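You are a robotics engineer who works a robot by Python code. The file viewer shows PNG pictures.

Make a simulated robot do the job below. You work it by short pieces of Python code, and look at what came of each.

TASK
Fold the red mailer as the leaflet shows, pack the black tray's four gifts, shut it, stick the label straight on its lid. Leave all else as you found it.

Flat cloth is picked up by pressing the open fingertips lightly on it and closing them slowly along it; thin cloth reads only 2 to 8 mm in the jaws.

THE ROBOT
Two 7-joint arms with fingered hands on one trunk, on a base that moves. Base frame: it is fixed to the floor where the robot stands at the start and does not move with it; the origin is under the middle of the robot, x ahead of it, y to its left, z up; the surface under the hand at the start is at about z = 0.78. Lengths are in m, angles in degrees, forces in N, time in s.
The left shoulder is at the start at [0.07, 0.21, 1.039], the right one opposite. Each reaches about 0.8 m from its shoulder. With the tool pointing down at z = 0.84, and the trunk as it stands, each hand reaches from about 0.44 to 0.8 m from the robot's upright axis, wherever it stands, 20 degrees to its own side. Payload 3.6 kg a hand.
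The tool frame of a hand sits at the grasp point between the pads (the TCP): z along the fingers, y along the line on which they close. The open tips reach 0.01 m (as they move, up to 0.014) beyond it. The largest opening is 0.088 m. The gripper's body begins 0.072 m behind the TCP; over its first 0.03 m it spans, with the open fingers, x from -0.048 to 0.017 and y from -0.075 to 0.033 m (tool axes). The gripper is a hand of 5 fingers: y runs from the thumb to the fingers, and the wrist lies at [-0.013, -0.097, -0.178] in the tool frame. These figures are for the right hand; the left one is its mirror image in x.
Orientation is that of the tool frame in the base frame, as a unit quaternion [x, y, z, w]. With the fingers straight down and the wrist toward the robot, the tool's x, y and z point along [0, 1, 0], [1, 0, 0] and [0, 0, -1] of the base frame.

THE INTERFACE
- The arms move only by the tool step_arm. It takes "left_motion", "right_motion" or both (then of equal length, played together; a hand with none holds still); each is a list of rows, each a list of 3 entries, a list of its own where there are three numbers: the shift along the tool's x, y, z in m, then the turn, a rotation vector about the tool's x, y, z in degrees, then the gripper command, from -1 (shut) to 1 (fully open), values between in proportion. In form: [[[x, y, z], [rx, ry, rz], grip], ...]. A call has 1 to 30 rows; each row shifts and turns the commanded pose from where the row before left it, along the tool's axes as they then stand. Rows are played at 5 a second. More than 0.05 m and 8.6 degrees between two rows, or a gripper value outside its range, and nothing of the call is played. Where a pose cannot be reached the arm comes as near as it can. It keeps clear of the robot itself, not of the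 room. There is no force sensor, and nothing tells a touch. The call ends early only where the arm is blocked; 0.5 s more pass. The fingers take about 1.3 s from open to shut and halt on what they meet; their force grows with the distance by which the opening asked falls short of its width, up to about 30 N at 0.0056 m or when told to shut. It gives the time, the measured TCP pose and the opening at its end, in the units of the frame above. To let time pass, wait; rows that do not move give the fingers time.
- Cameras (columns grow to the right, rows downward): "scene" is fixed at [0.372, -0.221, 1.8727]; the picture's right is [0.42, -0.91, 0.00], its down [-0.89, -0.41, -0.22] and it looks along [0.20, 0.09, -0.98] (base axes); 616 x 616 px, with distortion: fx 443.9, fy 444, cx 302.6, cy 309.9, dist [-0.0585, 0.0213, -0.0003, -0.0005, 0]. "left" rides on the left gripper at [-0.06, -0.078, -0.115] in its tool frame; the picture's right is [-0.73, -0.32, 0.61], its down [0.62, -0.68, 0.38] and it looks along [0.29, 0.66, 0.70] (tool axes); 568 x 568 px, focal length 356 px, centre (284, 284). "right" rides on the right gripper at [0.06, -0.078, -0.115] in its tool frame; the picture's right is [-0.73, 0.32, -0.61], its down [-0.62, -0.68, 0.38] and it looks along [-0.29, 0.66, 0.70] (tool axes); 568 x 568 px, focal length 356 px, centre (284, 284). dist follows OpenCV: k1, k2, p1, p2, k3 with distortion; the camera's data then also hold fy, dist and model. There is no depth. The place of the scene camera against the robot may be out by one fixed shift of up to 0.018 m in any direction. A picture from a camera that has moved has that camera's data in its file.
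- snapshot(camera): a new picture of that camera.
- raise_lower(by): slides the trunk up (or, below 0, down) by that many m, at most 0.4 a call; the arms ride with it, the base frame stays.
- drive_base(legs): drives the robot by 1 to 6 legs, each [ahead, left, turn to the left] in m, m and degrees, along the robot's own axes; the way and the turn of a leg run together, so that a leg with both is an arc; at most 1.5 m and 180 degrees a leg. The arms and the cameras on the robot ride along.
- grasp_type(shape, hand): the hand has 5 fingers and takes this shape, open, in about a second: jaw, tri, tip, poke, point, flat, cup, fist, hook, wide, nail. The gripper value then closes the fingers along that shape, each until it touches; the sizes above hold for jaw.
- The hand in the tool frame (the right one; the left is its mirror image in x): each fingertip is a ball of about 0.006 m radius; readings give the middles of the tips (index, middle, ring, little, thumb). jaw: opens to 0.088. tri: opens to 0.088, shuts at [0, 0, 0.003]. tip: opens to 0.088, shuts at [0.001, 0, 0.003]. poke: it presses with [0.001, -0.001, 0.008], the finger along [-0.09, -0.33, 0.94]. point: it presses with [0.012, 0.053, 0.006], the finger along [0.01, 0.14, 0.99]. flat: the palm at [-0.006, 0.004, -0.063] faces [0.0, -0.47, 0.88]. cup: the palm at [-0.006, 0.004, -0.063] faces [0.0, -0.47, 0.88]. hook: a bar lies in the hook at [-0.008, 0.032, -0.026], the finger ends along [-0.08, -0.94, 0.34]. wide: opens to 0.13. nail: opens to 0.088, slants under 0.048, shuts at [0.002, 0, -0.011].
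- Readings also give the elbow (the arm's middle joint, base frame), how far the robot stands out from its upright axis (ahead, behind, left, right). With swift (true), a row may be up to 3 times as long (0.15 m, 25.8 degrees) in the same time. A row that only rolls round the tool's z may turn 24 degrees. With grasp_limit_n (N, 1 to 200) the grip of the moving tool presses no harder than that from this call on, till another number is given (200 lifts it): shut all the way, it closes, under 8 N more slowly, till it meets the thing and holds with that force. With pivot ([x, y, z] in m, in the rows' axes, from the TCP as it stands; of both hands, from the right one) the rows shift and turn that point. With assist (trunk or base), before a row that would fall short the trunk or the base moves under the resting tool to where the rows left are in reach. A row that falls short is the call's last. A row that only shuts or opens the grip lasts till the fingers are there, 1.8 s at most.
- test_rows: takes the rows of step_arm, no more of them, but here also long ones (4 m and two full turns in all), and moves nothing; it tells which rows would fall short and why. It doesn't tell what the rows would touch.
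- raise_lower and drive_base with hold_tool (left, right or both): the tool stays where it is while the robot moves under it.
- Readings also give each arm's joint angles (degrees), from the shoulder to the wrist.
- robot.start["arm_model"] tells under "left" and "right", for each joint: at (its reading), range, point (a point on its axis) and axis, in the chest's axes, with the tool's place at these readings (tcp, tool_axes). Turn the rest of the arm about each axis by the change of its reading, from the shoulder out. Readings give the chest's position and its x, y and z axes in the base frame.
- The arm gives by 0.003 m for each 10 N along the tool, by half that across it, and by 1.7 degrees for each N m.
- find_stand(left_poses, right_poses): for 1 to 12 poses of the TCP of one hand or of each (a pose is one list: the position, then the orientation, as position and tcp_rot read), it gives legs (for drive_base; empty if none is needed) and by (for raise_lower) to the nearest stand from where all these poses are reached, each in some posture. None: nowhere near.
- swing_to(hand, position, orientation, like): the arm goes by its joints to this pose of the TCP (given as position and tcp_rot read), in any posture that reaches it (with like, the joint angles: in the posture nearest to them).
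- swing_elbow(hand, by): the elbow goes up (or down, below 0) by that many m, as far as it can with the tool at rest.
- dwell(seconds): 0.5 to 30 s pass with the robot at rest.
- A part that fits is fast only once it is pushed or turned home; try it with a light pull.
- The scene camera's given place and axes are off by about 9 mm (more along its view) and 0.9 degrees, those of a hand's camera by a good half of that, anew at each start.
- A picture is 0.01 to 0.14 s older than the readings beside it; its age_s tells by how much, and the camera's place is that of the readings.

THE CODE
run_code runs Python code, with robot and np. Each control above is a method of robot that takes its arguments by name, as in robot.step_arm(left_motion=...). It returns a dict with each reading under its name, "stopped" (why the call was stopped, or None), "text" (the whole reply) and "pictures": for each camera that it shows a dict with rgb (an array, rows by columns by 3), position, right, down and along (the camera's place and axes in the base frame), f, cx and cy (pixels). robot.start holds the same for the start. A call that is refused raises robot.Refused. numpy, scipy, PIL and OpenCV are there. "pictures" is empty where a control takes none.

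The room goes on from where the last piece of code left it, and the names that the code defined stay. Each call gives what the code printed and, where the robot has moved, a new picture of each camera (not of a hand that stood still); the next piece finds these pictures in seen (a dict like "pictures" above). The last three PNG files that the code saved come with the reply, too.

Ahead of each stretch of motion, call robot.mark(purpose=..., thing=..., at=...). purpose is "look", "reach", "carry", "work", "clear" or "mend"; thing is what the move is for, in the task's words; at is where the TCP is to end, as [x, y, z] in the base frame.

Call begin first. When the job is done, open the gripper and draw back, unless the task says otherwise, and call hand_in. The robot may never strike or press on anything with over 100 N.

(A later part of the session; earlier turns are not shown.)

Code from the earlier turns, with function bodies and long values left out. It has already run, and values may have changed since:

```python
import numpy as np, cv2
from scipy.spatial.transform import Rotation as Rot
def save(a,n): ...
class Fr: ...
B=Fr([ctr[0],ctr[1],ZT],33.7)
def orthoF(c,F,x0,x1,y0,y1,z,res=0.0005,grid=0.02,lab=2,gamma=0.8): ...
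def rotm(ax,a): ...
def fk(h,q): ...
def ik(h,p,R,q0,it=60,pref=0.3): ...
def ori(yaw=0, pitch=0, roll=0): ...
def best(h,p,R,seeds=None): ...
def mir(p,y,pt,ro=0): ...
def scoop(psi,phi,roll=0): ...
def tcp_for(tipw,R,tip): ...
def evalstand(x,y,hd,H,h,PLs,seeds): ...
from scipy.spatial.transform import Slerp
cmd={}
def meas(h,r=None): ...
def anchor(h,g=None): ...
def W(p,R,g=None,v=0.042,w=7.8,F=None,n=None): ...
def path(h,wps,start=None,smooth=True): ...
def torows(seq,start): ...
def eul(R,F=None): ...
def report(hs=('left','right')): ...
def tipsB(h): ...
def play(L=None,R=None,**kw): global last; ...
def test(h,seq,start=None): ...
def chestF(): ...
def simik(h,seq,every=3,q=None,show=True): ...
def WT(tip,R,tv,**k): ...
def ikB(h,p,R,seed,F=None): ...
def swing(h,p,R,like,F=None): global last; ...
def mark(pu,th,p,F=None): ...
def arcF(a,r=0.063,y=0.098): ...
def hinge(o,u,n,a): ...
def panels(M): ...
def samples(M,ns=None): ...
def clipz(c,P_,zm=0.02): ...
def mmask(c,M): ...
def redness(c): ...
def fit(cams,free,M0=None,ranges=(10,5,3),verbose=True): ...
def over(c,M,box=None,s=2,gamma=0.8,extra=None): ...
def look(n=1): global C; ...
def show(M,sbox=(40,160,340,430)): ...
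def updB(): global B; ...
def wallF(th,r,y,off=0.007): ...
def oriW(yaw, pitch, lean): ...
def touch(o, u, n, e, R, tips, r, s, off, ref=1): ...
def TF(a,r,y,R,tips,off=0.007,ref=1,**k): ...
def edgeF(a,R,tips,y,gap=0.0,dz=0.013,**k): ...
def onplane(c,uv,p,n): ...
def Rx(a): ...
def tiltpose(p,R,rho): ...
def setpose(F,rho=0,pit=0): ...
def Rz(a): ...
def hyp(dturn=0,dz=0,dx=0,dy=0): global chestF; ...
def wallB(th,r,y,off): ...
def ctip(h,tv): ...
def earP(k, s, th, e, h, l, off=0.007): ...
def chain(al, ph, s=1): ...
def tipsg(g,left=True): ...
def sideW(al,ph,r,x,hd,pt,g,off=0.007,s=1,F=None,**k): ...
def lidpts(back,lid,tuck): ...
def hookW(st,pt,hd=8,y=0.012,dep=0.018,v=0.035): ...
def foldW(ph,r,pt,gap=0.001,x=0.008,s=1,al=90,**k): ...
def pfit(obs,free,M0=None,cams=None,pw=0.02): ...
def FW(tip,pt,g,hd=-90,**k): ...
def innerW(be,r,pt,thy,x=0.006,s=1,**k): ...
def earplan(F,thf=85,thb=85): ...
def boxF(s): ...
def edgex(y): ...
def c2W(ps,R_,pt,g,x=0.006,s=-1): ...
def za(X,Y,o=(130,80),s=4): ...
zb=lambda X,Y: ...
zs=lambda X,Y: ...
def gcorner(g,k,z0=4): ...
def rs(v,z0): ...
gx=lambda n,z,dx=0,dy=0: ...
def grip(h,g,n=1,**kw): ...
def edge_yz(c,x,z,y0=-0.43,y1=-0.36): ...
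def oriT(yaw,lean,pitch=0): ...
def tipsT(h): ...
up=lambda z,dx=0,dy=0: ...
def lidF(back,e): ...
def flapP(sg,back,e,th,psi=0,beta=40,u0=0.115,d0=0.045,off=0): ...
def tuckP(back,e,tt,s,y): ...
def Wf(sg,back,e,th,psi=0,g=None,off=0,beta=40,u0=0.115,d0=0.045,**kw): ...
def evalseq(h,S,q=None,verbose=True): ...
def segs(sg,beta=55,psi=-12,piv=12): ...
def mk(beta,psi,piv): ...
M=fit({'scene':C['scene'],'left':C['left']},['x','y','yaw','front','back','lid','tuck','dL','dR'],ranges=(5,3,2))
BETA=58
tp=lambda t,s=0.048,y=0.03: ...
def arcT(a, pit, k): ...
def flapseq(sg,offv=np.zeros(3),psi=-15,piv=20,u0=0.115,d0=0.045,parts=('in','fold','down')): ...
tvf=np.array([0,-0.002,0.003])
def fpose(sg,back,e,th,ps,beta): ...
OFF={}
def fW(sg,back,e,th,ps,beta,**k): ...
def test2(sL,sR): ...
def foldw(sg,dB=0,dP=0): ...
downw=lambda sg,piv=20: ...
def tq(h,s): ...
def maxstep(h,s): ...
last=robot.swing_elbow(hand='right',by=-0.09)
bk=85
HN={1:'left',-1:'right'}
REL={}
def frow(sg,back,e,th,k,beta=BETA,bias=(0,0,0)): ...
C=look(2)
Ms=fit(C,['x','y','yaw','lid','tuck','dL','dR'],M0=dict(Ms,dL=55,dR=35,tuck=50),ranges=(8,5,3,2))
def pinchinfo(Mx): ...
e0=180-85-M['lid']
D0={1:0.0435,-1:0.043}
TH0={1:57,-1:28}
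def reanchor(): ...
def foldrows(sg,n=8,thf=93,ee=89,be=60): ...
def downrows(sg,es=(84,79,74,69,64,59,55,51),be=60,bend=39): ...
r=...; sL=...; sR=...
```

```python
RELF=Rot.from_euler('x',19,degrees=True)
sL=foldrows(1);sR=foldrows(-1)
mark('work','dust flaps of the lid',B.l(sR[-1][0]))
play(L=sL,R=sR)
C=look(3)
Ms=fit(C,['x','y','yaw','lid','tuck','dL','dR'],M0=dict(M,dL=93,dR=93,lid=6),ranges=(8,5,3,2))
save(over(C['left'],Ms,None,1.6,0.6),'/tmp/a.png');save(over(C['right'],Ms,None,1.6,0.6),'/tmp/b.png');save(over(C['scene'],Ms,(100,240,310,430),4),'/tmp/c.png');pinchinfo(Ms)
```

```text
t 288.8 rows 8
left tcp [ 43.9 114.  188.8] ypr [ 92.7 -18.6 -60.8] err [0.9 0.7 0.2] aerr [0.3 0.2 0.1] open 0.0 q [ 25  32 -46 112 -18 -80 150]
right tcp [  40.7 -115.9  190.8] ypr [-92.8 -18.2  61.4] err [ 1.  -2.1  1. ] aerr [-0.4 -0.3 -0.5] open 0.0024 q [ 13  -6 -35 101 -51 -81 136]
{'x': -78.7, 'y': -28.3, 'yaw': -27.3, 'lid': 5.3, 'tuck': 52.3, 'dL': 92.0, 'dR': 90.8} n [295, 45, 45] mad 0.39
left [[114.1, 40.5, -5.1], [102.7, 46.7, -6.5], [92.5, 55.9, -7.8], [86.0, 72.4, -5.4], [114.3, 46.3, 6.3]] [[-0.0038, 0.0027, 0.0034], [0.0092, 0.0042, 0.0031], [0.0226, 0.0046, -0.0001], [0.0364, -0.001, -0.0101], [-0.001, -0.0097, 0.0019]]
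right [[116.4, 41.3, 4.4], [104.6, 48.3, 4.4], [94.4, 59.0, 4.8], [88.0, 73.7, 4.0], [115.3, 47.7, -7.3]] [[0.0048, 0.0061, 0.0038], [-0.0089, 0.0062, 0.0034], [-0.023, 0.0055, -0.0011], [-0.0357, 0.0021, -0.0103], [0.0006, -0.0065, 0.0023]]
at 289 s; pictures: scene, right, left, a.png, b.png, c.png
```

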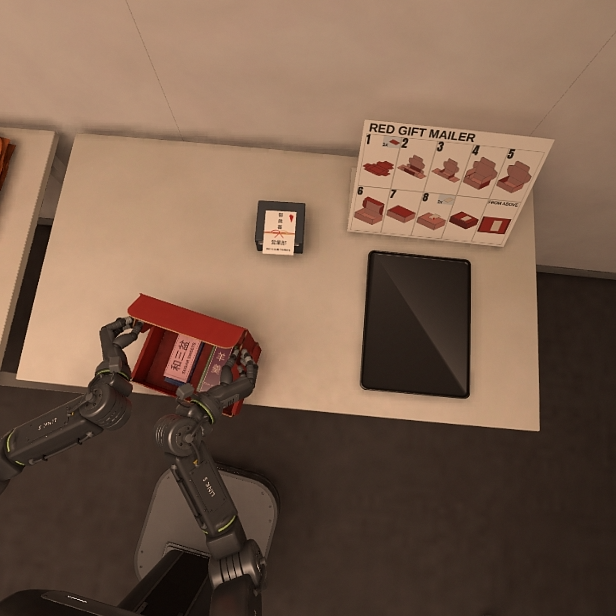

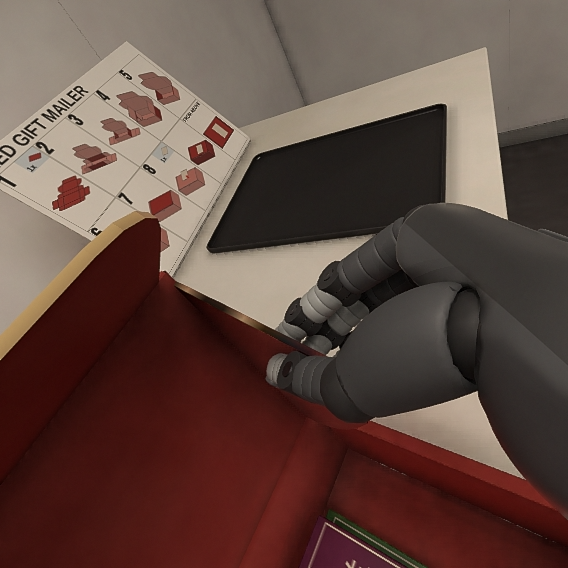

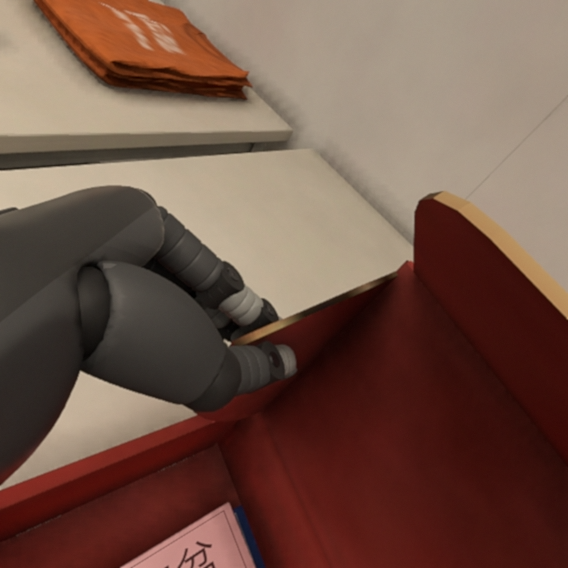

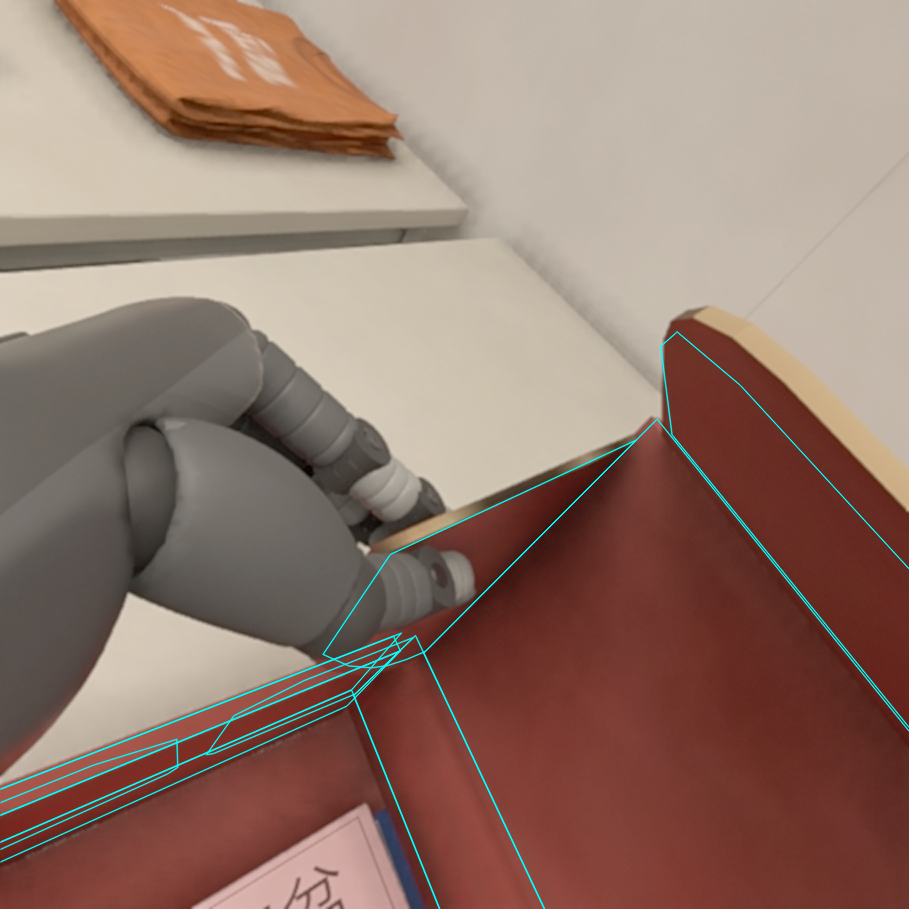

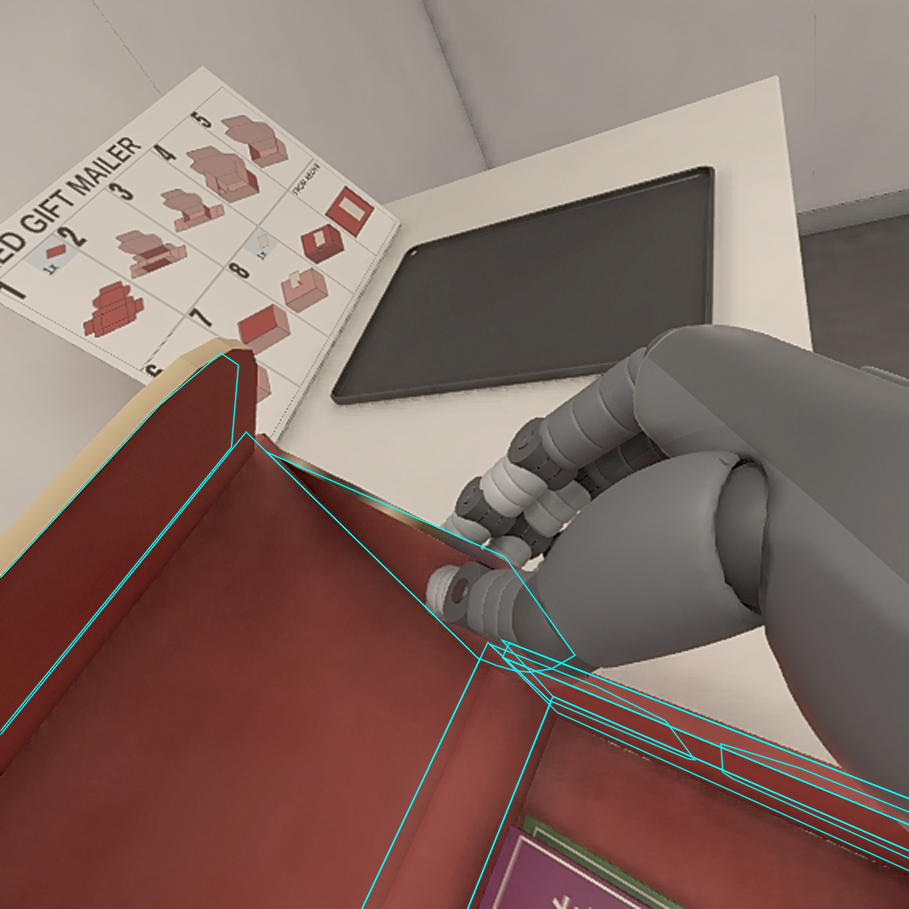

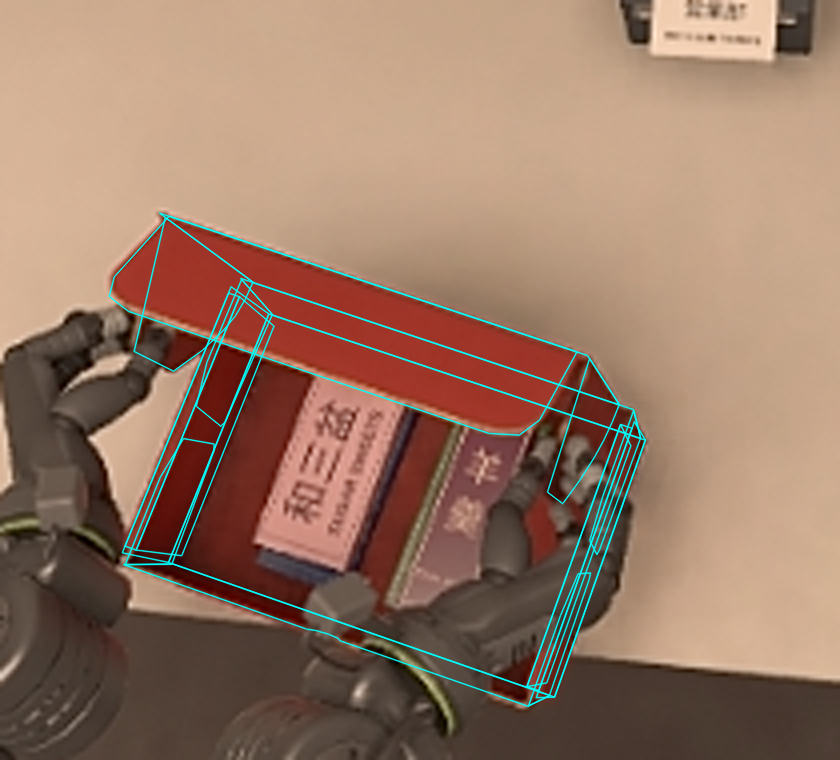

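```python
def downrows(sg,es=(84,79,74,69,64,59,55,51),be=60,bend=39):
    out=[]
    for e in es:
        p,R,g=frow(sg,bk+(90-e)*0.08,e,94.5,1,np.interp(e,[51,80,89],[bend,be,be]),bias=(0.001,0,-0.001-0.001*(90-e)/39))
        f=np.interp(e,[51,72],[1,0]);Q=Rz(3*f);c=B.w([0.082,0,0])
        out.append((c+Q@(p-c)+B.R@[0.014*f,0,0],Q@R,g))
    return out
sL=downrows(1);sR=downrows(-1);r=test2(sL,sR);print(r[:100],maxstep('left',sL),maxstep('right',sR))
for p,R,g in sL[-3:]: print((B.l(p)*1000).round(),[(B.l(p+R@v)*1000).round() for v in ([0.042,0.005,-0.012],[0.048,0.03,-0.06],[0.048,-0.03,-0.1],[-0.06,-0.078,-0.115])])
if 'every row' in r[:20]:
    mark('work','lid of the red mailer',B.l(sR[-1][0]))
    play(L=sL,R=sR)
    C=look(3)
    Ms=fit(C,['x','y','yaw','back','lid','tuck'],M0=dict(Ms,x=Ms['x']+11,y=Ms['y']-9,yaw=Ms['yaw']+3,dL=93,dR=93,back=88,lid=41),ranges=(10,5,3,2))
    save(over(C['left'],Ms,None,1.6,0.6),'/tmp/a.png');save(over(C['right'],Ms,None,1.6,0.6),'/tmp/b.png');save(over(C['scene'],Ms,(100,240,310,430),4),'/tmp/c.png');pinchinfo(Ms)
```

```text
every row is in reach
left fingertips at the last pose, as now bent (base frame): [[0.352, 0.138, 0. 5.22001646628365 5.220016466283656
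[ -6. 109. 149.] [array([-27., 114., 111.]), array([-68., 150., 113.]), array([-119.,  101.,  129.]), array([-118.,   65.,  242.])]
[-10. 108. 142.] [array([-30., 113., 103.]), array([-72., 148., 104.]), array([-123.,   99.,  119.]), array([-123.,   63.,  233.])]
[-14. 107. 135.] [array([-33., 111.,  96.]), array([-75., 146.,  96.]), array([-125.,   97.,  110.]), array([-128.,   61.,  223.])]
t 291.1 rows 8
left tcp [-13.8 107.  137.8] ypr [109.  -31.5 -77.8] err [-0.   0.5  2.8] aerr [ 0.2 -0.1  0.3] open 0.0 q [ -2  20 -34 107 -58 -60 167]
right tcp [  -7.1 -119.1  141.1] ypr [-103.5  -31.8   78.2] err [-1.7 -0.9  4.7] aerr [-0.2 -0.6 -0.4] open 0.0006 q [  1   2 -42  97 -72 -67 166]
{'x': -70.9, 'y': -36.7, 'yaw': -24.4, 'back': 89.2, 'lid': 38.8, 'tuck': 46.9} n [345, 45, 39] mad 0.6
left [[111.3, 36.8, -3.9], [102.7, 46.8, -4.8], [96.5, 60.2, -6.1], [96.2, 78.0, -3.5], [112.7, 44.8, 7.1]] [[-0.0048, 0.0031, 0.0043], [0.0084, 0.0043, 0.0041], [0.0226, 0.0046, -0.0001], [0.0364, -0.001, -0.0101], [0.0006, -0.0091, 0.0016]]
right [[116.1, 37.8, 4.4], [107.4, 48.5, 4.4], [101.7, 62.1, 4.9], [100.8, 78.1, 4.2], [117.0, 45.6, -7.4]] [[0.0048, 0.0061, 0.0038], [-0.0089, 0.0062, 0.0034], [-0.023, 0.0055, -0.0011], [-0.0357, 0.0021, -0.0103], [-0.0007, -0.0068, 0.0019]]
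at 291 s; pictures: scene, right, left, a.png, b.png, c.png
```

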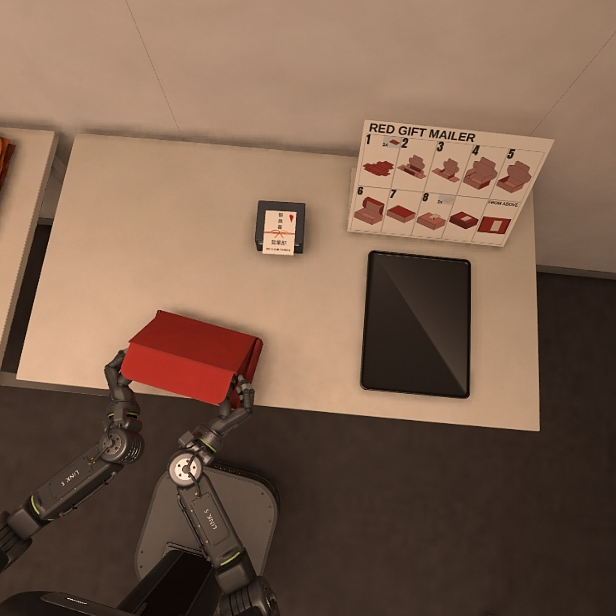

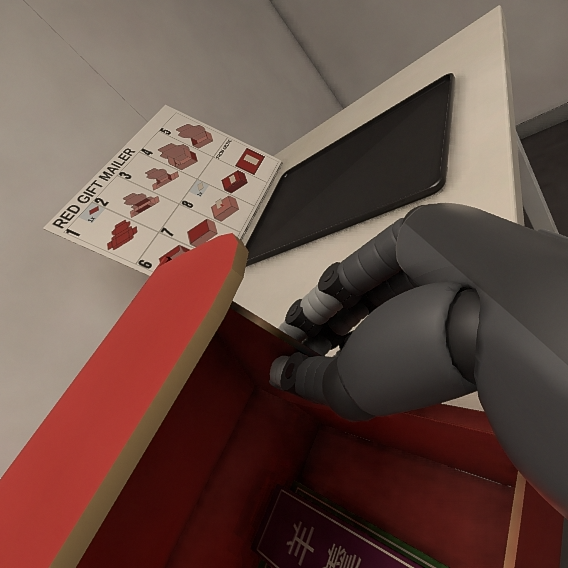

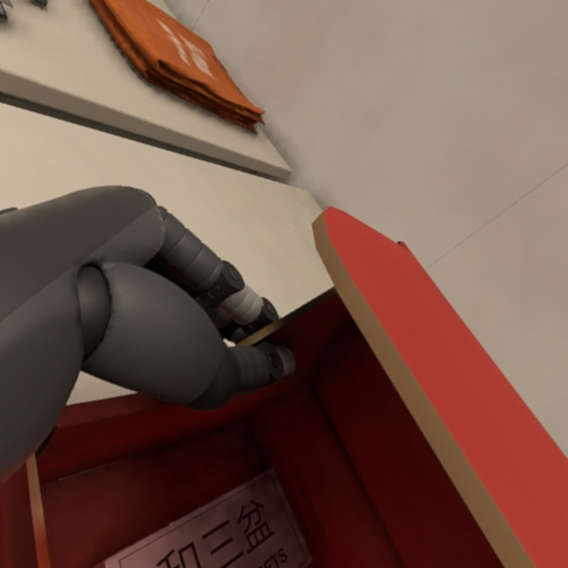

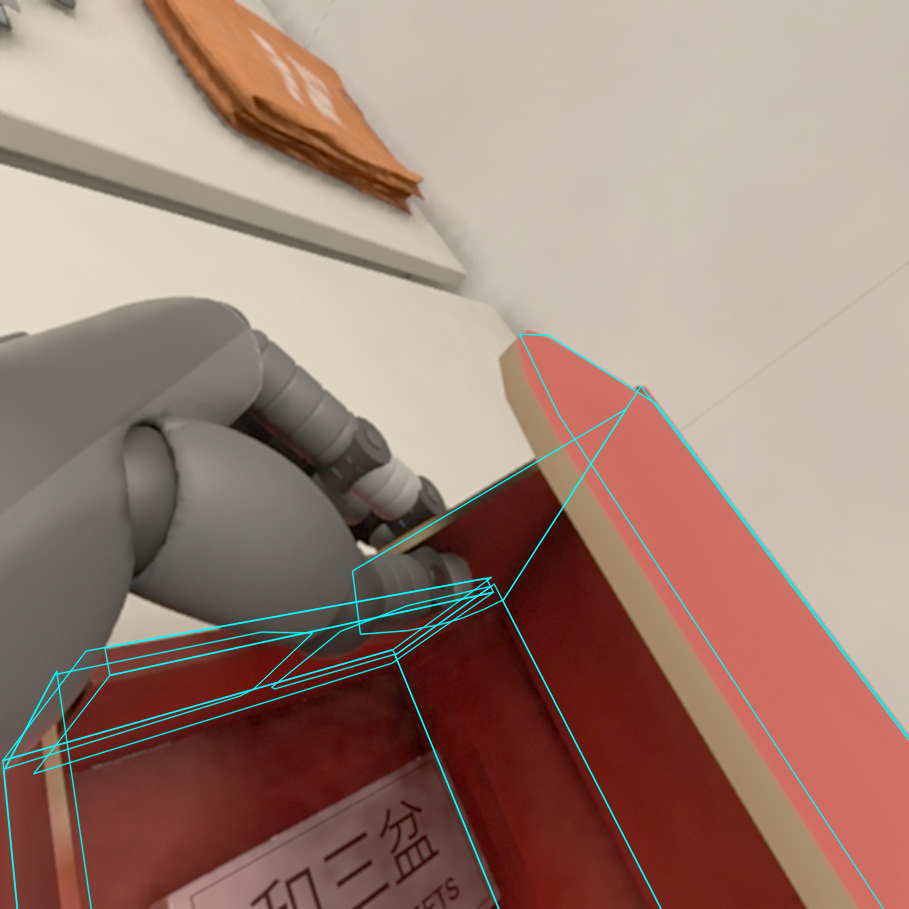

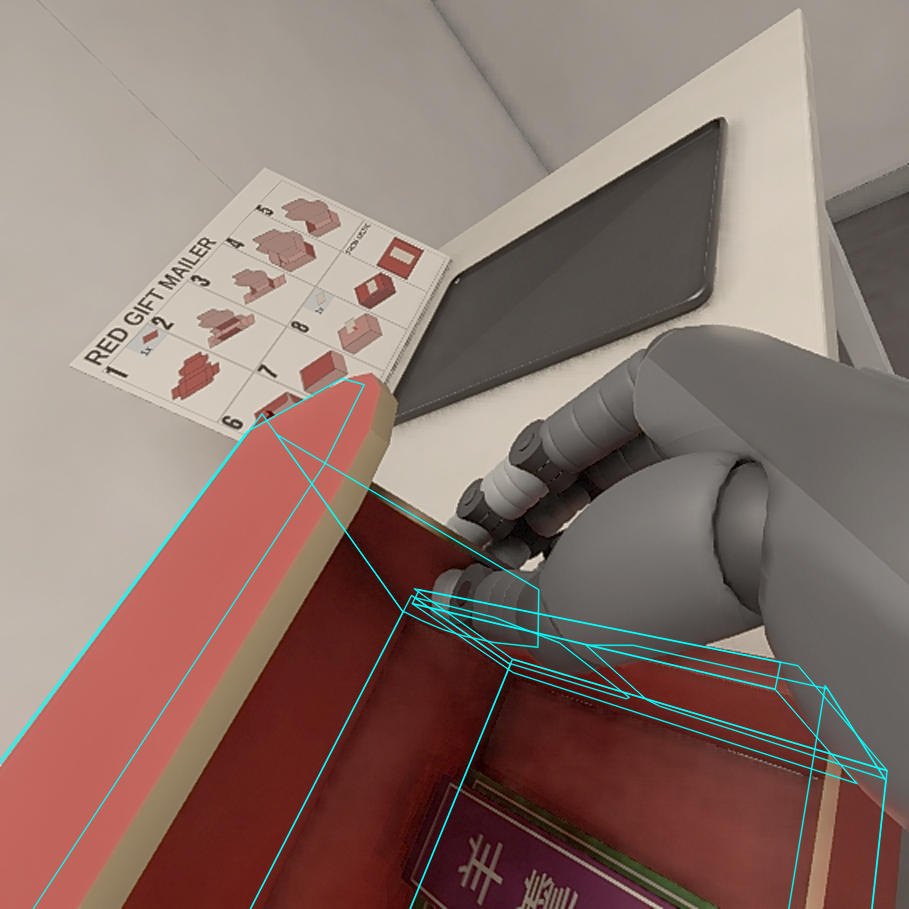

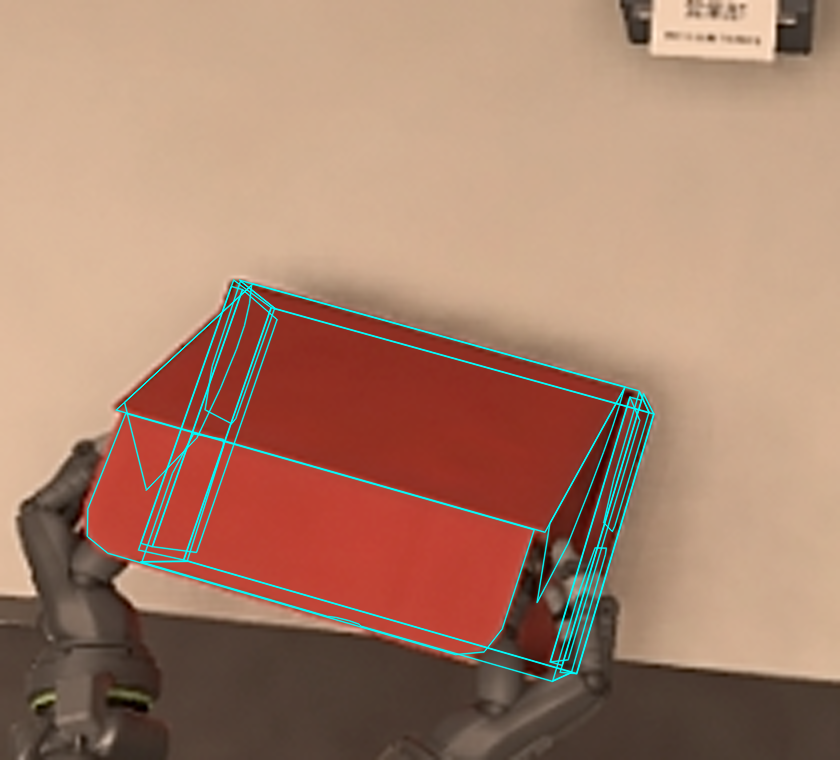

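```python
M.update(Ms);M['tuck']=50;updB();bk=89;report()
GV=0.32;TV=tipsg(GV,False);tth=TV[4];tfi=TV[0];print(TV)
def Vpose(e,tt,s=0.044,y=0.06,gap=0.0,pmin=-5,back=89):
    H,u,n=lidF(back,e);t=np.radians(tt);d=u*np.cos(t)+n*np.sin(t);m=u*np.sin(t)-n*np.cos(t)
    th=H+0.160*u+s*d+0.0075*m;D=tfi[1]-tth[1]
    h=(H-n*(0.0075+gap)-th)@(-n);a=np.sqrt(D*D-h*h);f=th-n*h-u*a
    pit=max(np.degrees(np.arctan2(f[2]-th[2],f[0]-th[0])),pmin);R=ori(0,pit)
    return th+[0,y,0]-R@tth,R,pit,th
VS=[(52,50),(51,65),(49,80),(46,93),(42,103),(35,106),(27,107),(19,104)]
for e,tt in VS:
    p,R,pit,th=Vpose(e,tt);print(e,tt,(p*1000).round(),round(pit),(th*1000).round(),(lidpts(89,180-89-e,tt)[2]*1000).round())
pc,Rc=B.l(cmd['right'][0]),B.R.T@cmd['right'][1];print(Rc.round(2))
def mix(Ra,Rb,f): return Slerp([0,1],Rot.from_matrix(np.array([Ra,Rb])))(f).as_matrix()
pV,RV,_,_=Vpose(52,50,y=0.0)
wR=[W(pc+[0,-0.001,0],Rc,g=-0.35,n=3),W(pc-Rc[:,2]*0.05+[0,-0.006,0.002],Rc,v=0.025),W([-0.125,-0.15,0.185],mix(Rc,RV,0.25),g=GV),W([-0.105,-0.10,0.255],mix(Rc,RV,0.62)),W(pV+[-0.005,-0.01,0.035],RV),W(pV+[0,0,0.004],RV,v=0.02)]
sR=path('right',wR);qR=simik('right',sR,3);print(len(sR),tq('right',sR)[:200])
for p,R,g in sR: print((B.l(p)*1000).round(),[(B.l(p+R@v)*1000).round() for v in list(tipsg(g,False)[[0,3,4]])+[np.array([0.06,-0.078,-0.115])]])
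```

```text
left tcp [-20.5 114.3 137.8] ypr [106.3 -31.5 -77.8] err [-0.   0.5  2.8] aerr [ 0.2 -0.1  0.3] open 0.0 q [ -2  20 -34 107 -58 -60 167]
right tcp [ -24.5 -111.8  141.1] ypr [-106.2  -31.8   78.2] err [-1.8 -0.8  4.7] aerr [-0.3 -0.6 -0.4] open 0.0006 q [  1   2 -42  97 -72 -67 166]
[[ 0.005   0.0344  0.0023]
 [-0.009   0.035   0.003 ]
 [-0.023   0.035   0.    ]
 [-0.036   0.0344 -0.014 ]
 [ 0.     -0.0354  0.0017]]
52 50 [-23.  60. 210.] -5 [-59.   0. 212.] [-84. 205.]
51 65 [-26.  60. 196.] -5 [-62.   0. 197.] [-84. 185.]
49 80 [-28.  60. 180.] -4 [-63.   0. 181.] [-81. 162.]
46 93 [-28.  60. 167.] 2 [-63.   0. 165.] [-75. 142.]
42 103 [-28.  60. 154.] 6 [-63.   0. 149.] [-69. 124.]
35 106 [-35.  60. 139.] 13 [-69.   0. 129.] [-70. 104.]
27 107 [-42.  60. 121.] 21 [-74.   0. 107.] [-71.  82.]
19 104 [-49.  60. 104.] 29 [-79.   0.  85.] [-74.  60.]
[[ 0.21  0.27  0.94]
 [-0.06 -0.96  0.28]
 [ 0.98 -0.11 -0.18]]
0 [ -1.  -2. -37.  96. -74. -61. 164.] e0.0 a0.0 m8 elb [-450. -247.  162.] wr [-219.  -68.  168.]
3 [ -8.  -5. -32. 101. -78. -55. 161.] e0.0 a0.0 m10 elb [-483. -231.  164.] wr [-235.  -76.  171.]
6 [-18.   7. -36. 123. -65. -58. 139.] e0.0 a0.0 m21 elb [-537. -297.  169.] wr [-304. -126.  214.]
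9 [-17.   8. -32. 138. -41. -66.  97.] e0.0 a0.0 m5 elb [-530. -306.  168.] wr [-307. -159.  289.]
12 [ -8. -17. -26. 141. -31. -81.  46.] e0.0 a0.0 m0 elb [-485. -173.  178.] wr [-269. -144.  373.]
15 [  6. -23. -23. 126. -35. -81.  21.] e44.8 a14.7 m0 elb [-415. -144.  195.] wr [-202. -110.  393.]
18 [ 24. -23. -17. 102. -38. -81.   7.] e108.5 a23.6 m0 elb [-329. -145.  226.] wr [-104.  -75.  400.]
20 [ 24. -23. -19.  95. -34. -81.  12.] e85.6 a17.3 m0 elb [-329. -145.  226.] wr [-93. -54. 372.]
min margin 0.0 bad 8
21 right hand would fall short: row 13, 14, 15, 16, 17, 18, 19, 20 (row 13: the arm would meet the robot's body; short by 0.008 m and 4.0 degrees; another posture of the arm reaches the last pose; with a
[ -23. -111.  136.] [array([ -16., -121.,  140.]), array([ -37., -124.,  102.]), array([-23., -99., 137.]), array([-139.,  -73.,  225.])]
[ -23. -111.  136.] [array([ -15., -126.,  139.]), array([ -36., -128.,  101.]), array([-25., -95., 138.]), array([-139.,  -73.,  225.])]
[ -23. -112.  136.] [array([ -14., -131.,  139.]), array([ -36., -133.,  101.]), array([-26., -91., 138.]), array([-139.,  -73.,  225.])]
[ -39. -119.  140.] [array([ -31., -138.,  142.]), array([ -53., -140.,  104.]), array([-43., -98., 142.]), array([-156.,  -81.,  228.])]
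[ -67. -130.  147.] [array([ -59., -149.,  149.]), array([ -81., -152.,  111.]), array([ -71., -109.,  149.]), array([-184.,  -92.,  235.])]
[ -88. -137.  155.] [array([ -76., -159.,  158.]), array([-100., -166.,  122.]), array([ -94., -114.,  156.]), array([-202., -101.,  247.])]
[-108. -144.  165.] [array([ -93., -168.,  169.]), array([-119., -180.,  136.]), array([-118., -117.,  165.]), array([-219., -109.,  261.])]
[-122. -149.  177.] [array([-103., -174.,  182.]), array([-130., -191.,  152.]), array([-136., -120.,  175.]), array([-230., -115.,  277.])]
[-125. -150.  189.] [array([-102., -175.,  195.]), array([-130., -197.,  168.]), array([-144., -120.,  185.]), array([-230., -116.,  293.])]
[-123. -145.  205.] [array([ -98., -168.,  211.]), array([-125., -194.,  188.]), array([-145., -117.,  200.]), array([-225., -112.,  312.])]
[-120. -136.  222.] [array([ -92., -156.,  229.]), array([-118., -187.,  210.]), array([-144., -111.,  217.]), array([-218., -102.,  333.])]
[-116. -125.  239.] [array([ -86., -142.,  245.]), array([-110., -176.,  230.]), array([-142., -102.,  233.]), array([-209.,  -89.,  352.])]
[-110. -112.  251.] [array([ -79., -126.,  257.]), array([-101., -163.,  246.]), array([-139.,  -92.,  244.]), array([-200.,  -75.,  367.])]
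[-105.  -99.  255.] [array([ -72., -110.,  260.]), array([ -91., -149.,  254.]), array([-135.,  -82.,  249.]), array([-190.,  -59.,  373.])]
[-94. -84. 255.] [array([-60., -91., 258.]), array([ -77., -132.,  257.]), array([-126.,  -70.,  249.]), array([-176.,  -41.,  375.])]
[-78. -65. 254.] [array([-43., -69., 256.]), array([ -56., -112.,  259.]), array([-111.,  -55.,  249.]), array([-156.,  -19.,  375.])]
[-59. -45. 252.] [array([-24., -47., 252.]), array([-33., -89., 259.]), array([-94., -38., 249.]), array([-134.,    5.,  374.])]
[-42. -27. 250.] [array([ -7., -26., 248.]), array([-12., -68., 259.]), array([-77., -23., 248.]), array([-113.,   27.,  372.])]
[-31. -13. 246.] [array([  4.,  -9., 242.]), array([  4., -51., 257.]), array([-66., -12., 247.]), array([-99.,  45., 368.])]
[-26.  -5. 237.] [array([  8.,  -0., 232.]), array([ 10., -41., 248.]), array([-61.,  -5., 238.]), array([-93.,  55., 358.])]
[-23.   0. 214.] [array([ 11.,   5., 209.]), array([ 12., -36., 225.]), array([-59.,   0., 216.]), array([-91.,  60., 336.])]
at 291 s; pictures: scene
```

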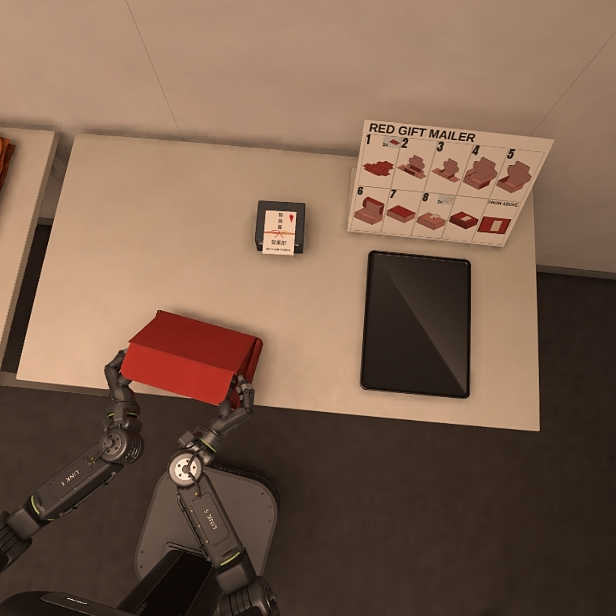

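```python
def Vp(e,tt,y,pmin): return Vpose(e,tt,y=y,pmin=pmin)[:2]
for y0,pm,via in ((0.0,22,-0.19),(0.0,22,-0.23),(-0.03,28,-0.19),(0.03,28,-0.2)):
    pV,RV=Vp(52,50,y0,pm)
    wR=[W(pc+[0,-0.001,0],Rc,g=-0.35,n=3),W(pc-Rc[:,2]*0.05+[0,-0.006,0.002],Rc,v=0.025),W([-0.085,via+0.015,0.175],mix(Rc,RV,0.3),g=GV),W([-0.055,via,0.235],mix(Rc,RV,0.65)),W([pV[0]-0.005,(y0+via)/2+0.02,0.255],RV),W(pV+[0,0,0.004],RV,v=0.03)]
    sR=path('right',wR);print(y0,pm,via,len(sR),tq('right',sR)[:150].replace('\n',' '));qR=simik('right',sR,100)
```

```text
0.0 22 -0.19 21 right hand would fall short: row 18, 19, 20 (row 18: the arm would meet the robot's body; short by 0.023 m and 5.0 degrees; the last pose is in reach 
0 [ -1.  -2. -37.  96. -74. -61. 164.] e0.0 a0.0 m8 elb [-450. -247.  162.] wr [-219.  -68.  168.]
20 [ 14. -18. -37. 107. -38. -79.  29.] e0.0 a0.0 m2 elb [-375. -163.  197.] wr [-183.  -13.  359.]
min margin 0.7 bad 0
0.0 22 -0.23 22 right hand would fall short: row 18, 19, 20, 21 (row 18: the arm would meet the robot's body; short by 0.008 m and 2.0 degrees; another posture of the
0 [ -1.  -2. -37.  96. -74. -61. 164.] e0.0 a0.0 m8 elb [-450. -247.  162.] wr [-219.  -68.  168.]
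21 [ 14. -18. -37. 107. -38. -79.  29.] e0.0 a0.0 m2 elb [-375. -163.  197.] wr [-183.  -13.  359.]
min margin 0.4 bad 0
-0.03 28 -0.19 20 every row is in reach right fingertips at the last pose, as now bent (base frame): [[0.368, 0.0, 1.016], [0.371, -0.014, 1.016], [0.371, -0.028, 1.02]
0 [ -1.  -2. -37.  96. -74. -61. 164.] e0.0 a0.0 m8 elb [-450. -247.  162.] wr [-219.  -68.  168.]
19 [ 11. -12. -37. 113. -39. -73.  29.] e0.0 a0.0 m7 elb [-390. -191.  182.] wr [-198.  -43.  345.]
min margin 5.6 bad 0
0.03 28 -0.2 21 right hand would fall short: row 19, 20, 21 (row 19: the arm would meet the robot's body; short by 0.01 m and 0.0 degrees; the last pose is in reach w
0 [ -1.  -2. -37.  96. -74. -61. 164.] e0.0 a0.0 m8 elb [-450. -247.  162.] wr [-219.  -68.  168.]
20 [ 16. -17. -44. 103. -44. -75.  37.] e0.0 a0.0 m5 elb [-371. -166.  197.] wr [-198.   17.  345.]
min margin 5.5 bad 0
at 291 s; pictures: scene
```

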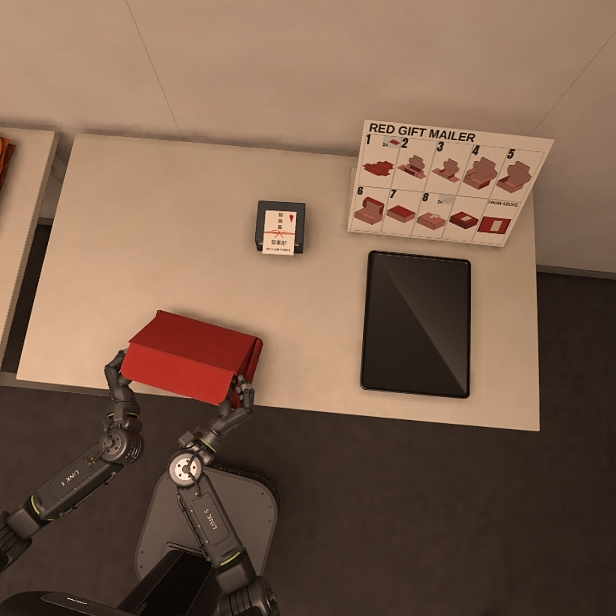

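```python
TVL=tipsg(GV,True)
def VpL(e,tt,y,pmin,hd=-15,s=0.044,gap=0.0,back=89):
    p,R,pit,th=Vpose(e,tt,s=s,y=0,pmin=pmin,gap=gap,back=back);R=ori(hd,pit);return th+[0,y,0]-R@TVL[4],R
pcL,RcL=B.l(cmd['left'][0]),B.R.T@cmd['left'][1]
PM=lambda e:np.interp(e,[42,52],[10,24])
for y0,hd,via in ((-0.02,-15,0.19),(0.0,-15,0.19),(-0.04,-25,0.19),(0.0,0,0.19)):
    pV,RV=VpL(52,50,y0,24,hd)
    wL=[W(pcL+[0,0.001,0],RcL,g=-0.35,n=3),W(pcL-RcL[:,2]*0.05+[0,0.006,0.002],RcL,v=0.025),W([-0.085,via-0.015,0.175],mix(RcL,RV,0.3),g=GV),W([-0.055,via,0.235],mix(RcL,RV,0.65)),W([pV[0]-0.005,(y0+via)/2-0.02,0.258],RV),W(pV+[0,0,0.004],RV,v=0.03)]
    wV=[W(*VpL(e,tt,y0,PM(e),hd),v=0.02) for e,tt in VS[1:]]
    sL=path('left',wL);sV=path('left',wV,start=list(sL[-1]));print(y0,hd,len(sL),len(sV),tq('left',sL+sV[::2])[:150].replace('\n',' '));qL=simik('left',sL+sV,14)
def stopP(y,hd,lean,z=0.045,x=0.0905):
    R=oriT(hd,lean);return np.array([x,y,z])-R@tipsg(-1,False)[0],R
for y,hd,lean in ((-0.08,80,10),(-0.08,70,10),(-0.07,65,5),(-0.08,90,15)):
    p,R=stopP(y,hd,lean);print(y,hd,lean,ikB('right',p,R,np.array([70,25,-90,40,110,-40,-50.])),'cam',((p+R@[0.06,-0.078,-0.115])*1000).round(),'palm',((p+R@[0.02,-0.07,-0.075])*1000).round(),((p+R@[0.02,0.03,-0.075])*1000).round())
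```

```text
-0.02 -15 23 7 left hand would fall short: row 27 (row 27: the arm would meet the other arm; short by 0.018 m and 8.0 degrees; the last pose is in reach with the tru
0 [ -6.  13. -26. 106. -60. -52. 162.] e0.0 a0.0 m10 elb [-477.  201.  165.] wr [-216.   69.  166.]
14 [ -5.  64. -18. 132.  -4. -41.  95.] e0.0 a0.0 m12 elb [-461.  418.  326.] wr [-233.  234.  317.]
28 [ 35.  33. -71. 113.  -8. -63.  67.] e0.0 a0.0 m18 elb [-309.  291.  253.] wr [-191.   24.  249.]
29 [ 29.  33. -71. 112. -23. -57.  74.] e0.0 a0.0 m23 elb [-335.  293.  237.] wr [-212.   29.  212.]
min margin 6.8 bad 0
0.0 -15 22 7 left hand would fall short: row 26 (row 26: the arm would meet the other arm; short by 0.013 m and 6.0 degrees; the last pose is in reach with the tru
0 [ -6.  13. -26. 106. -60. -52. 162.] e0.0 a0.0 m10 elb [-477.  201.  165.] wr [-216.   69.  166.]
14 [ -0.  66. -21. 132.  -2. -42.  92.] e0.0 a0.0 m12 elb [-451.  421.  334.] wr [-228.  232.  325.]
28 [ 27.  36. -68. 113. -23. -54.  73.] e0.0 a0.0 m26 elb [-347.  307.  239.] wr [-212.   49.  212.]
min margin 8.8 bad 0
-0.04 -25 24 7 left hand would fall short: row 28 (row 28: the arm would meet the other arm; short by 0.019 m and 8.0 degrees; the last pose is in reach with the tru
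0 [ -6.  13. -26. 106. -60. -52. 162.] e0.0 a0.0 m10 elb [-477.  201.  165.] wr [-216.   69.  166.]
14 [ -8.  68. -16. 129.  -9. -30. 101.] e0.0 a0.0 m14 elb [-468.  426.  342.] wr [-233.  255.  306.]
28 [ 45.  31. -73. 111.  12. -61.  55.] e0.0 a0.0 m20 elb [-274.  284.  278.] wr [-158.   15.  285.]
30 [ 30.  33. -70. 110. -18. -47.  67.] e0.0 a0.0 m33 elb [-331.  292.  239.] wr [-202.   31.  212.]
min margin 10.4 bad 0
0.0 0 21 7 left hand would fall short: row 25 (row 25: joint 6 at its end (1 is at the shoulder); short by 0.017 m and 7.0 degrees; the last pose is in reach wit
0 [ -6.  13. -26. 106. -60. -52. 162.] e0.0 a0.0 m10 elb [-477.  201.  165.] wr [-216.   69.  166.]
14 [  6.  54. -23. 135.  -1. -62.  81.] e0.0 a0.0 m9 elb [-432.  388.  283.] wr [-225.  189.  340.]
27 [ 52.  33. -99. 112. -19. -81. 100.] e0.0 a0.0 m0 elb [-263.  290.  296.] wr [-220.   13.  212.]
min margin 0.0 bad 1
-0.08 80 10 (array([ 60.684 ,   8.5068, -75.6602,  35.2719, 100.5901, -45.2419, -74.7862]), np.float64(0.0), np.float64(0.0), 32, array([-195., -289.,  325.])) cam [   2. -153.  149.] palm [  49. -152.  117.] [ 67. -54. 120.]
-0.08 70 10 (array([ 60.6921,  13.6258, -81.7189,  45.9968,  95.8969, -35.779 , -55.8535]), np.float64(0.0), np.float64(0.0), 37, array([-199., -316.,  323.])) cam [  -9. -140.  147.] palm [  37. -146.  115.] [ 71. -52. 121.]
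-0.07 65 5 (array([ 61.6625,  10.3659, -82.0725,  41.4667,  96.0108, -37.8443, -49.5003]), np.float64(0.0), np.float64(0.0), 33, array([-195., -298.,  327.])) cam [  -5. -123.  155.] palm [  38. -133.  119.] [ 80. -42. 122.]
-0.08 90 15 (array([ 60.776 ,   7.5886, -74.6348,  33.7465, 101.1719, -47.751 , -87.1912]), np.float64(0.0), np.float64(0.0), 31, array([-195., -284.,  325.])) cam [   7. -164.  145.] palm [  56. -156.  116.] [ 56. -56. 116.]
at 291 s; pictures: scene
```

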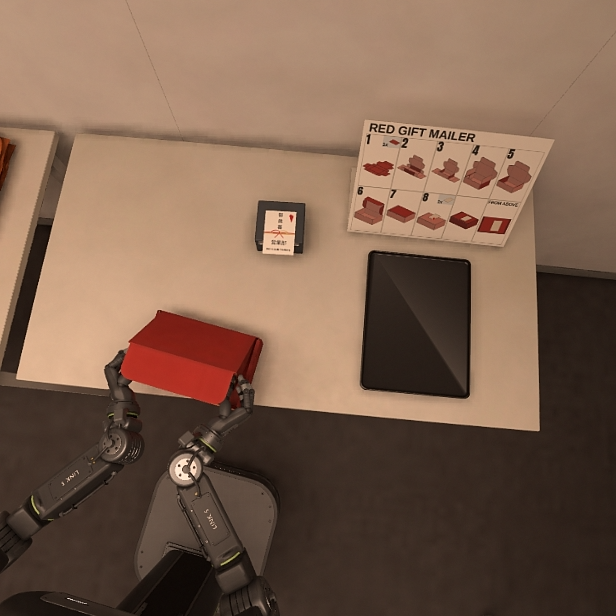

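```python
Y0=-0.05;HD=-22
pV,RV=VpL(52,50,Y0,24,HD);via=0.185
wL=[W(pcL+[0,0.001,0],RcL,g=-0.35,n=3),W(pcL-RcL[:,2]*0.05+[0,0.006,0.002],RcL,v=0.025),W([-0.085,via-0.012,0.175],mix(RcL,RV,0.3),g=GV),W([-0.058,via-0.01,0.24],mix(RcL,RV,0.65)),W([pV[0]-0.005,0.03,0.258],RV),W(pV+[0,0,0.005],RV,v=0.03)]
sL=path('left',wL)
k=[i for i,(p,R,g) in enumerate(sL) if g>-0.3][0]
sL=[(p,R,(-0.35 if i<k+3 else GV) if i>=2 else g) for i,(p,R,g) in enumerate(sL)]
for p,R,g in sL: print((B.l(p)*1000).round(),[(B.l(p+R@v)*1000).round().astype(int).tolist() for v in list(tipsg(g,True)[[0,3,4]])+[np.array([-0.06,-0.078,-0.115])]],round(g,2))
r=tq('left',sL);print(len(sL),r[:150])
```

```text
[-21. 114. 135.] [[-14, 124, 138], [-35, 126, 100], [-21, 102, 136], [-137, 74, 223]] -0.79
[-21. 114. 135.] [[-13, 128, 138], [-34, 131, 100], [-22, 98, 136], [-137, 74, 223]] -0.58
[-21. 115. 135.] [[-12, 134, 137], [-34, 136, 100], [-24, 94, 137], [-137, 75, 223]] -0.35
[-38. 121. 138.] [[-30, 140, 140], [-52, 142, 103], [-41, 100, 140], [-154, 81, 227]] -0.35
[-66. 132. 145.] [[-57, 151, 147], [-79, 153, 110], [-69, 111, 147], [-182, 92, 233]] -0.35
[-74. 141. 151.] [[-64, 159, 154], [-86, 166, 118], [-78, 120, 151], [-191, 101, 237]] -0.35
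[-80. 152. 157.] [[-68, 169, 162], [-90, 181, 127], [-86, 132, 155], [-199, 113, 241]] -0.35
[-83. 163. 163.] [[-71, 178, 170], [-92, 196, 136], [-91, 144, 159], [-204, 124, 245]] -0.35
[-85. 171. 170.] [[-64, 196, 182], [-86, 219, 151], [-102, 141, 162], [-208, 133, 251]] 0.32
[-85. 174. 179.] [[-61, 196, 193], [-82, 224, 166], [-104, 147, 168], [-209, 138, 258]] 0.32
[-81. 175. 193.] [[-56, 194, 208], [-75, 226, 184], [-104, 151, 179], [-207, 141, 269]] 0.32
[-76. 176. 208.] [[-49, 191, 224], [-65, 227, 204], [-100, 155, 192], [-203, 144, 283]] 0.32
[-69. 176. 223.] [[-41, 187, 240], [-55, 226, 225], [-95, 159, 206], [-198, 146, 297]] 0.32
[-62. 176. 235.] [[-33, 182, 253], [-44, 223, 242], [-90, 163, 217], [-192, 148, 308]] 0.32
[-56. 173. 242.] [[-26, 176, 260], [-33, 219, 253], [-84, 165, 223], [-186, 149, 314]] 0.32
[-50. 157. 247.] [[-20, 155, 265], [-24, 199, 263], [-79, 152, 228], [-181, 135, 319]] 0.32
[-45. 127. 252.] [[-15, 121, 268], [-15, 165, 271], [-75, 127, 233], [-177, 108, 324]] 0.32
[-40.  91. 255.] [[-11, 80, 270], [-8, 124, 278], [-70, 95, 237], [-172, 74, 327]] 0.32
[-37.  54. 257.] [[-8, 40, 271], [-1, 82, 283], [-67, 63, 240], [-169, 40, 330]] 0.32
[-34.  23. 258.] [[-6, 6, 270], [3, 47, 285], [-63, 35, 242], [-166, 12, 331]] 0.32
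[-32.  -5. 253.] [[-4, -22, 265], [6, 18, 280], [-61, 7, 237], [-164, -17, 327]] 0.32
[-30. -34. 244.] [[-2, -50, 256], [7, -10, 271], [-60, -22, 228], [-162, -45, 317]] 0.32
[-30. -62. 233.] [[-1, -79, 244], [8, -38, 259], [-59, -50, 217], [-161, -73, 306]] 0.32
23 every row is in reach
left fingertips at the last pose, as now bent (base frame): [[0.37, -0.046, 1.011], [0.374, -0.032, 1.011], [0.377, -0.019, 1.01
at 291 s; pictures: scene
```

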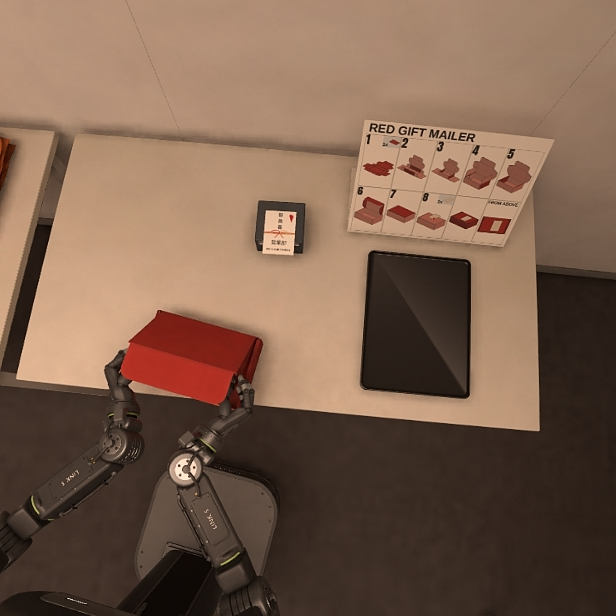

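```python
mark('reach','tuck of the lid',pV)
play(L=sL);print(tipsB('left'))
C=look(3)
Ms=fit({k:C[k] for k in ('scene','right')},['x','y','yaw','back','lid','tuck'],M0=dict(M,dL=88),ranges=(5,3,2))
save(over(C['left'],Ms,None,1.6,0.6),'/tmp/a.png');save(over(C['scene'],Ms,(100,240,310,430),4),'/tmp/c.png')
```

```text
t 297.9 rows 23
left tcp [-29.9 -65.1 231.9] ypr [-22.   23.8   0.2] err [-0.4 -3.3 -0.6] aerr [0.2 0.1 0. ] open 0.0565 q [ 45  29 -64 121   7 -71  55]
[[ -1.1 -82.  242.7]
 [  4.8 -69.9 242.9]
 [  8.5 -56.1 246.1]
 [  9.5 -41.9 255. ]
 [-59.4 -53.4 215.9]]
{'x': -67.8, 'y': -33.9, 'yaw': -24.3, 'back': 89.6, 'lid': 39.1, 'tuck': 46.1} n [342, 39] mad 0.45
at 298 s; pictures: scene, left, a.png, c.png
```

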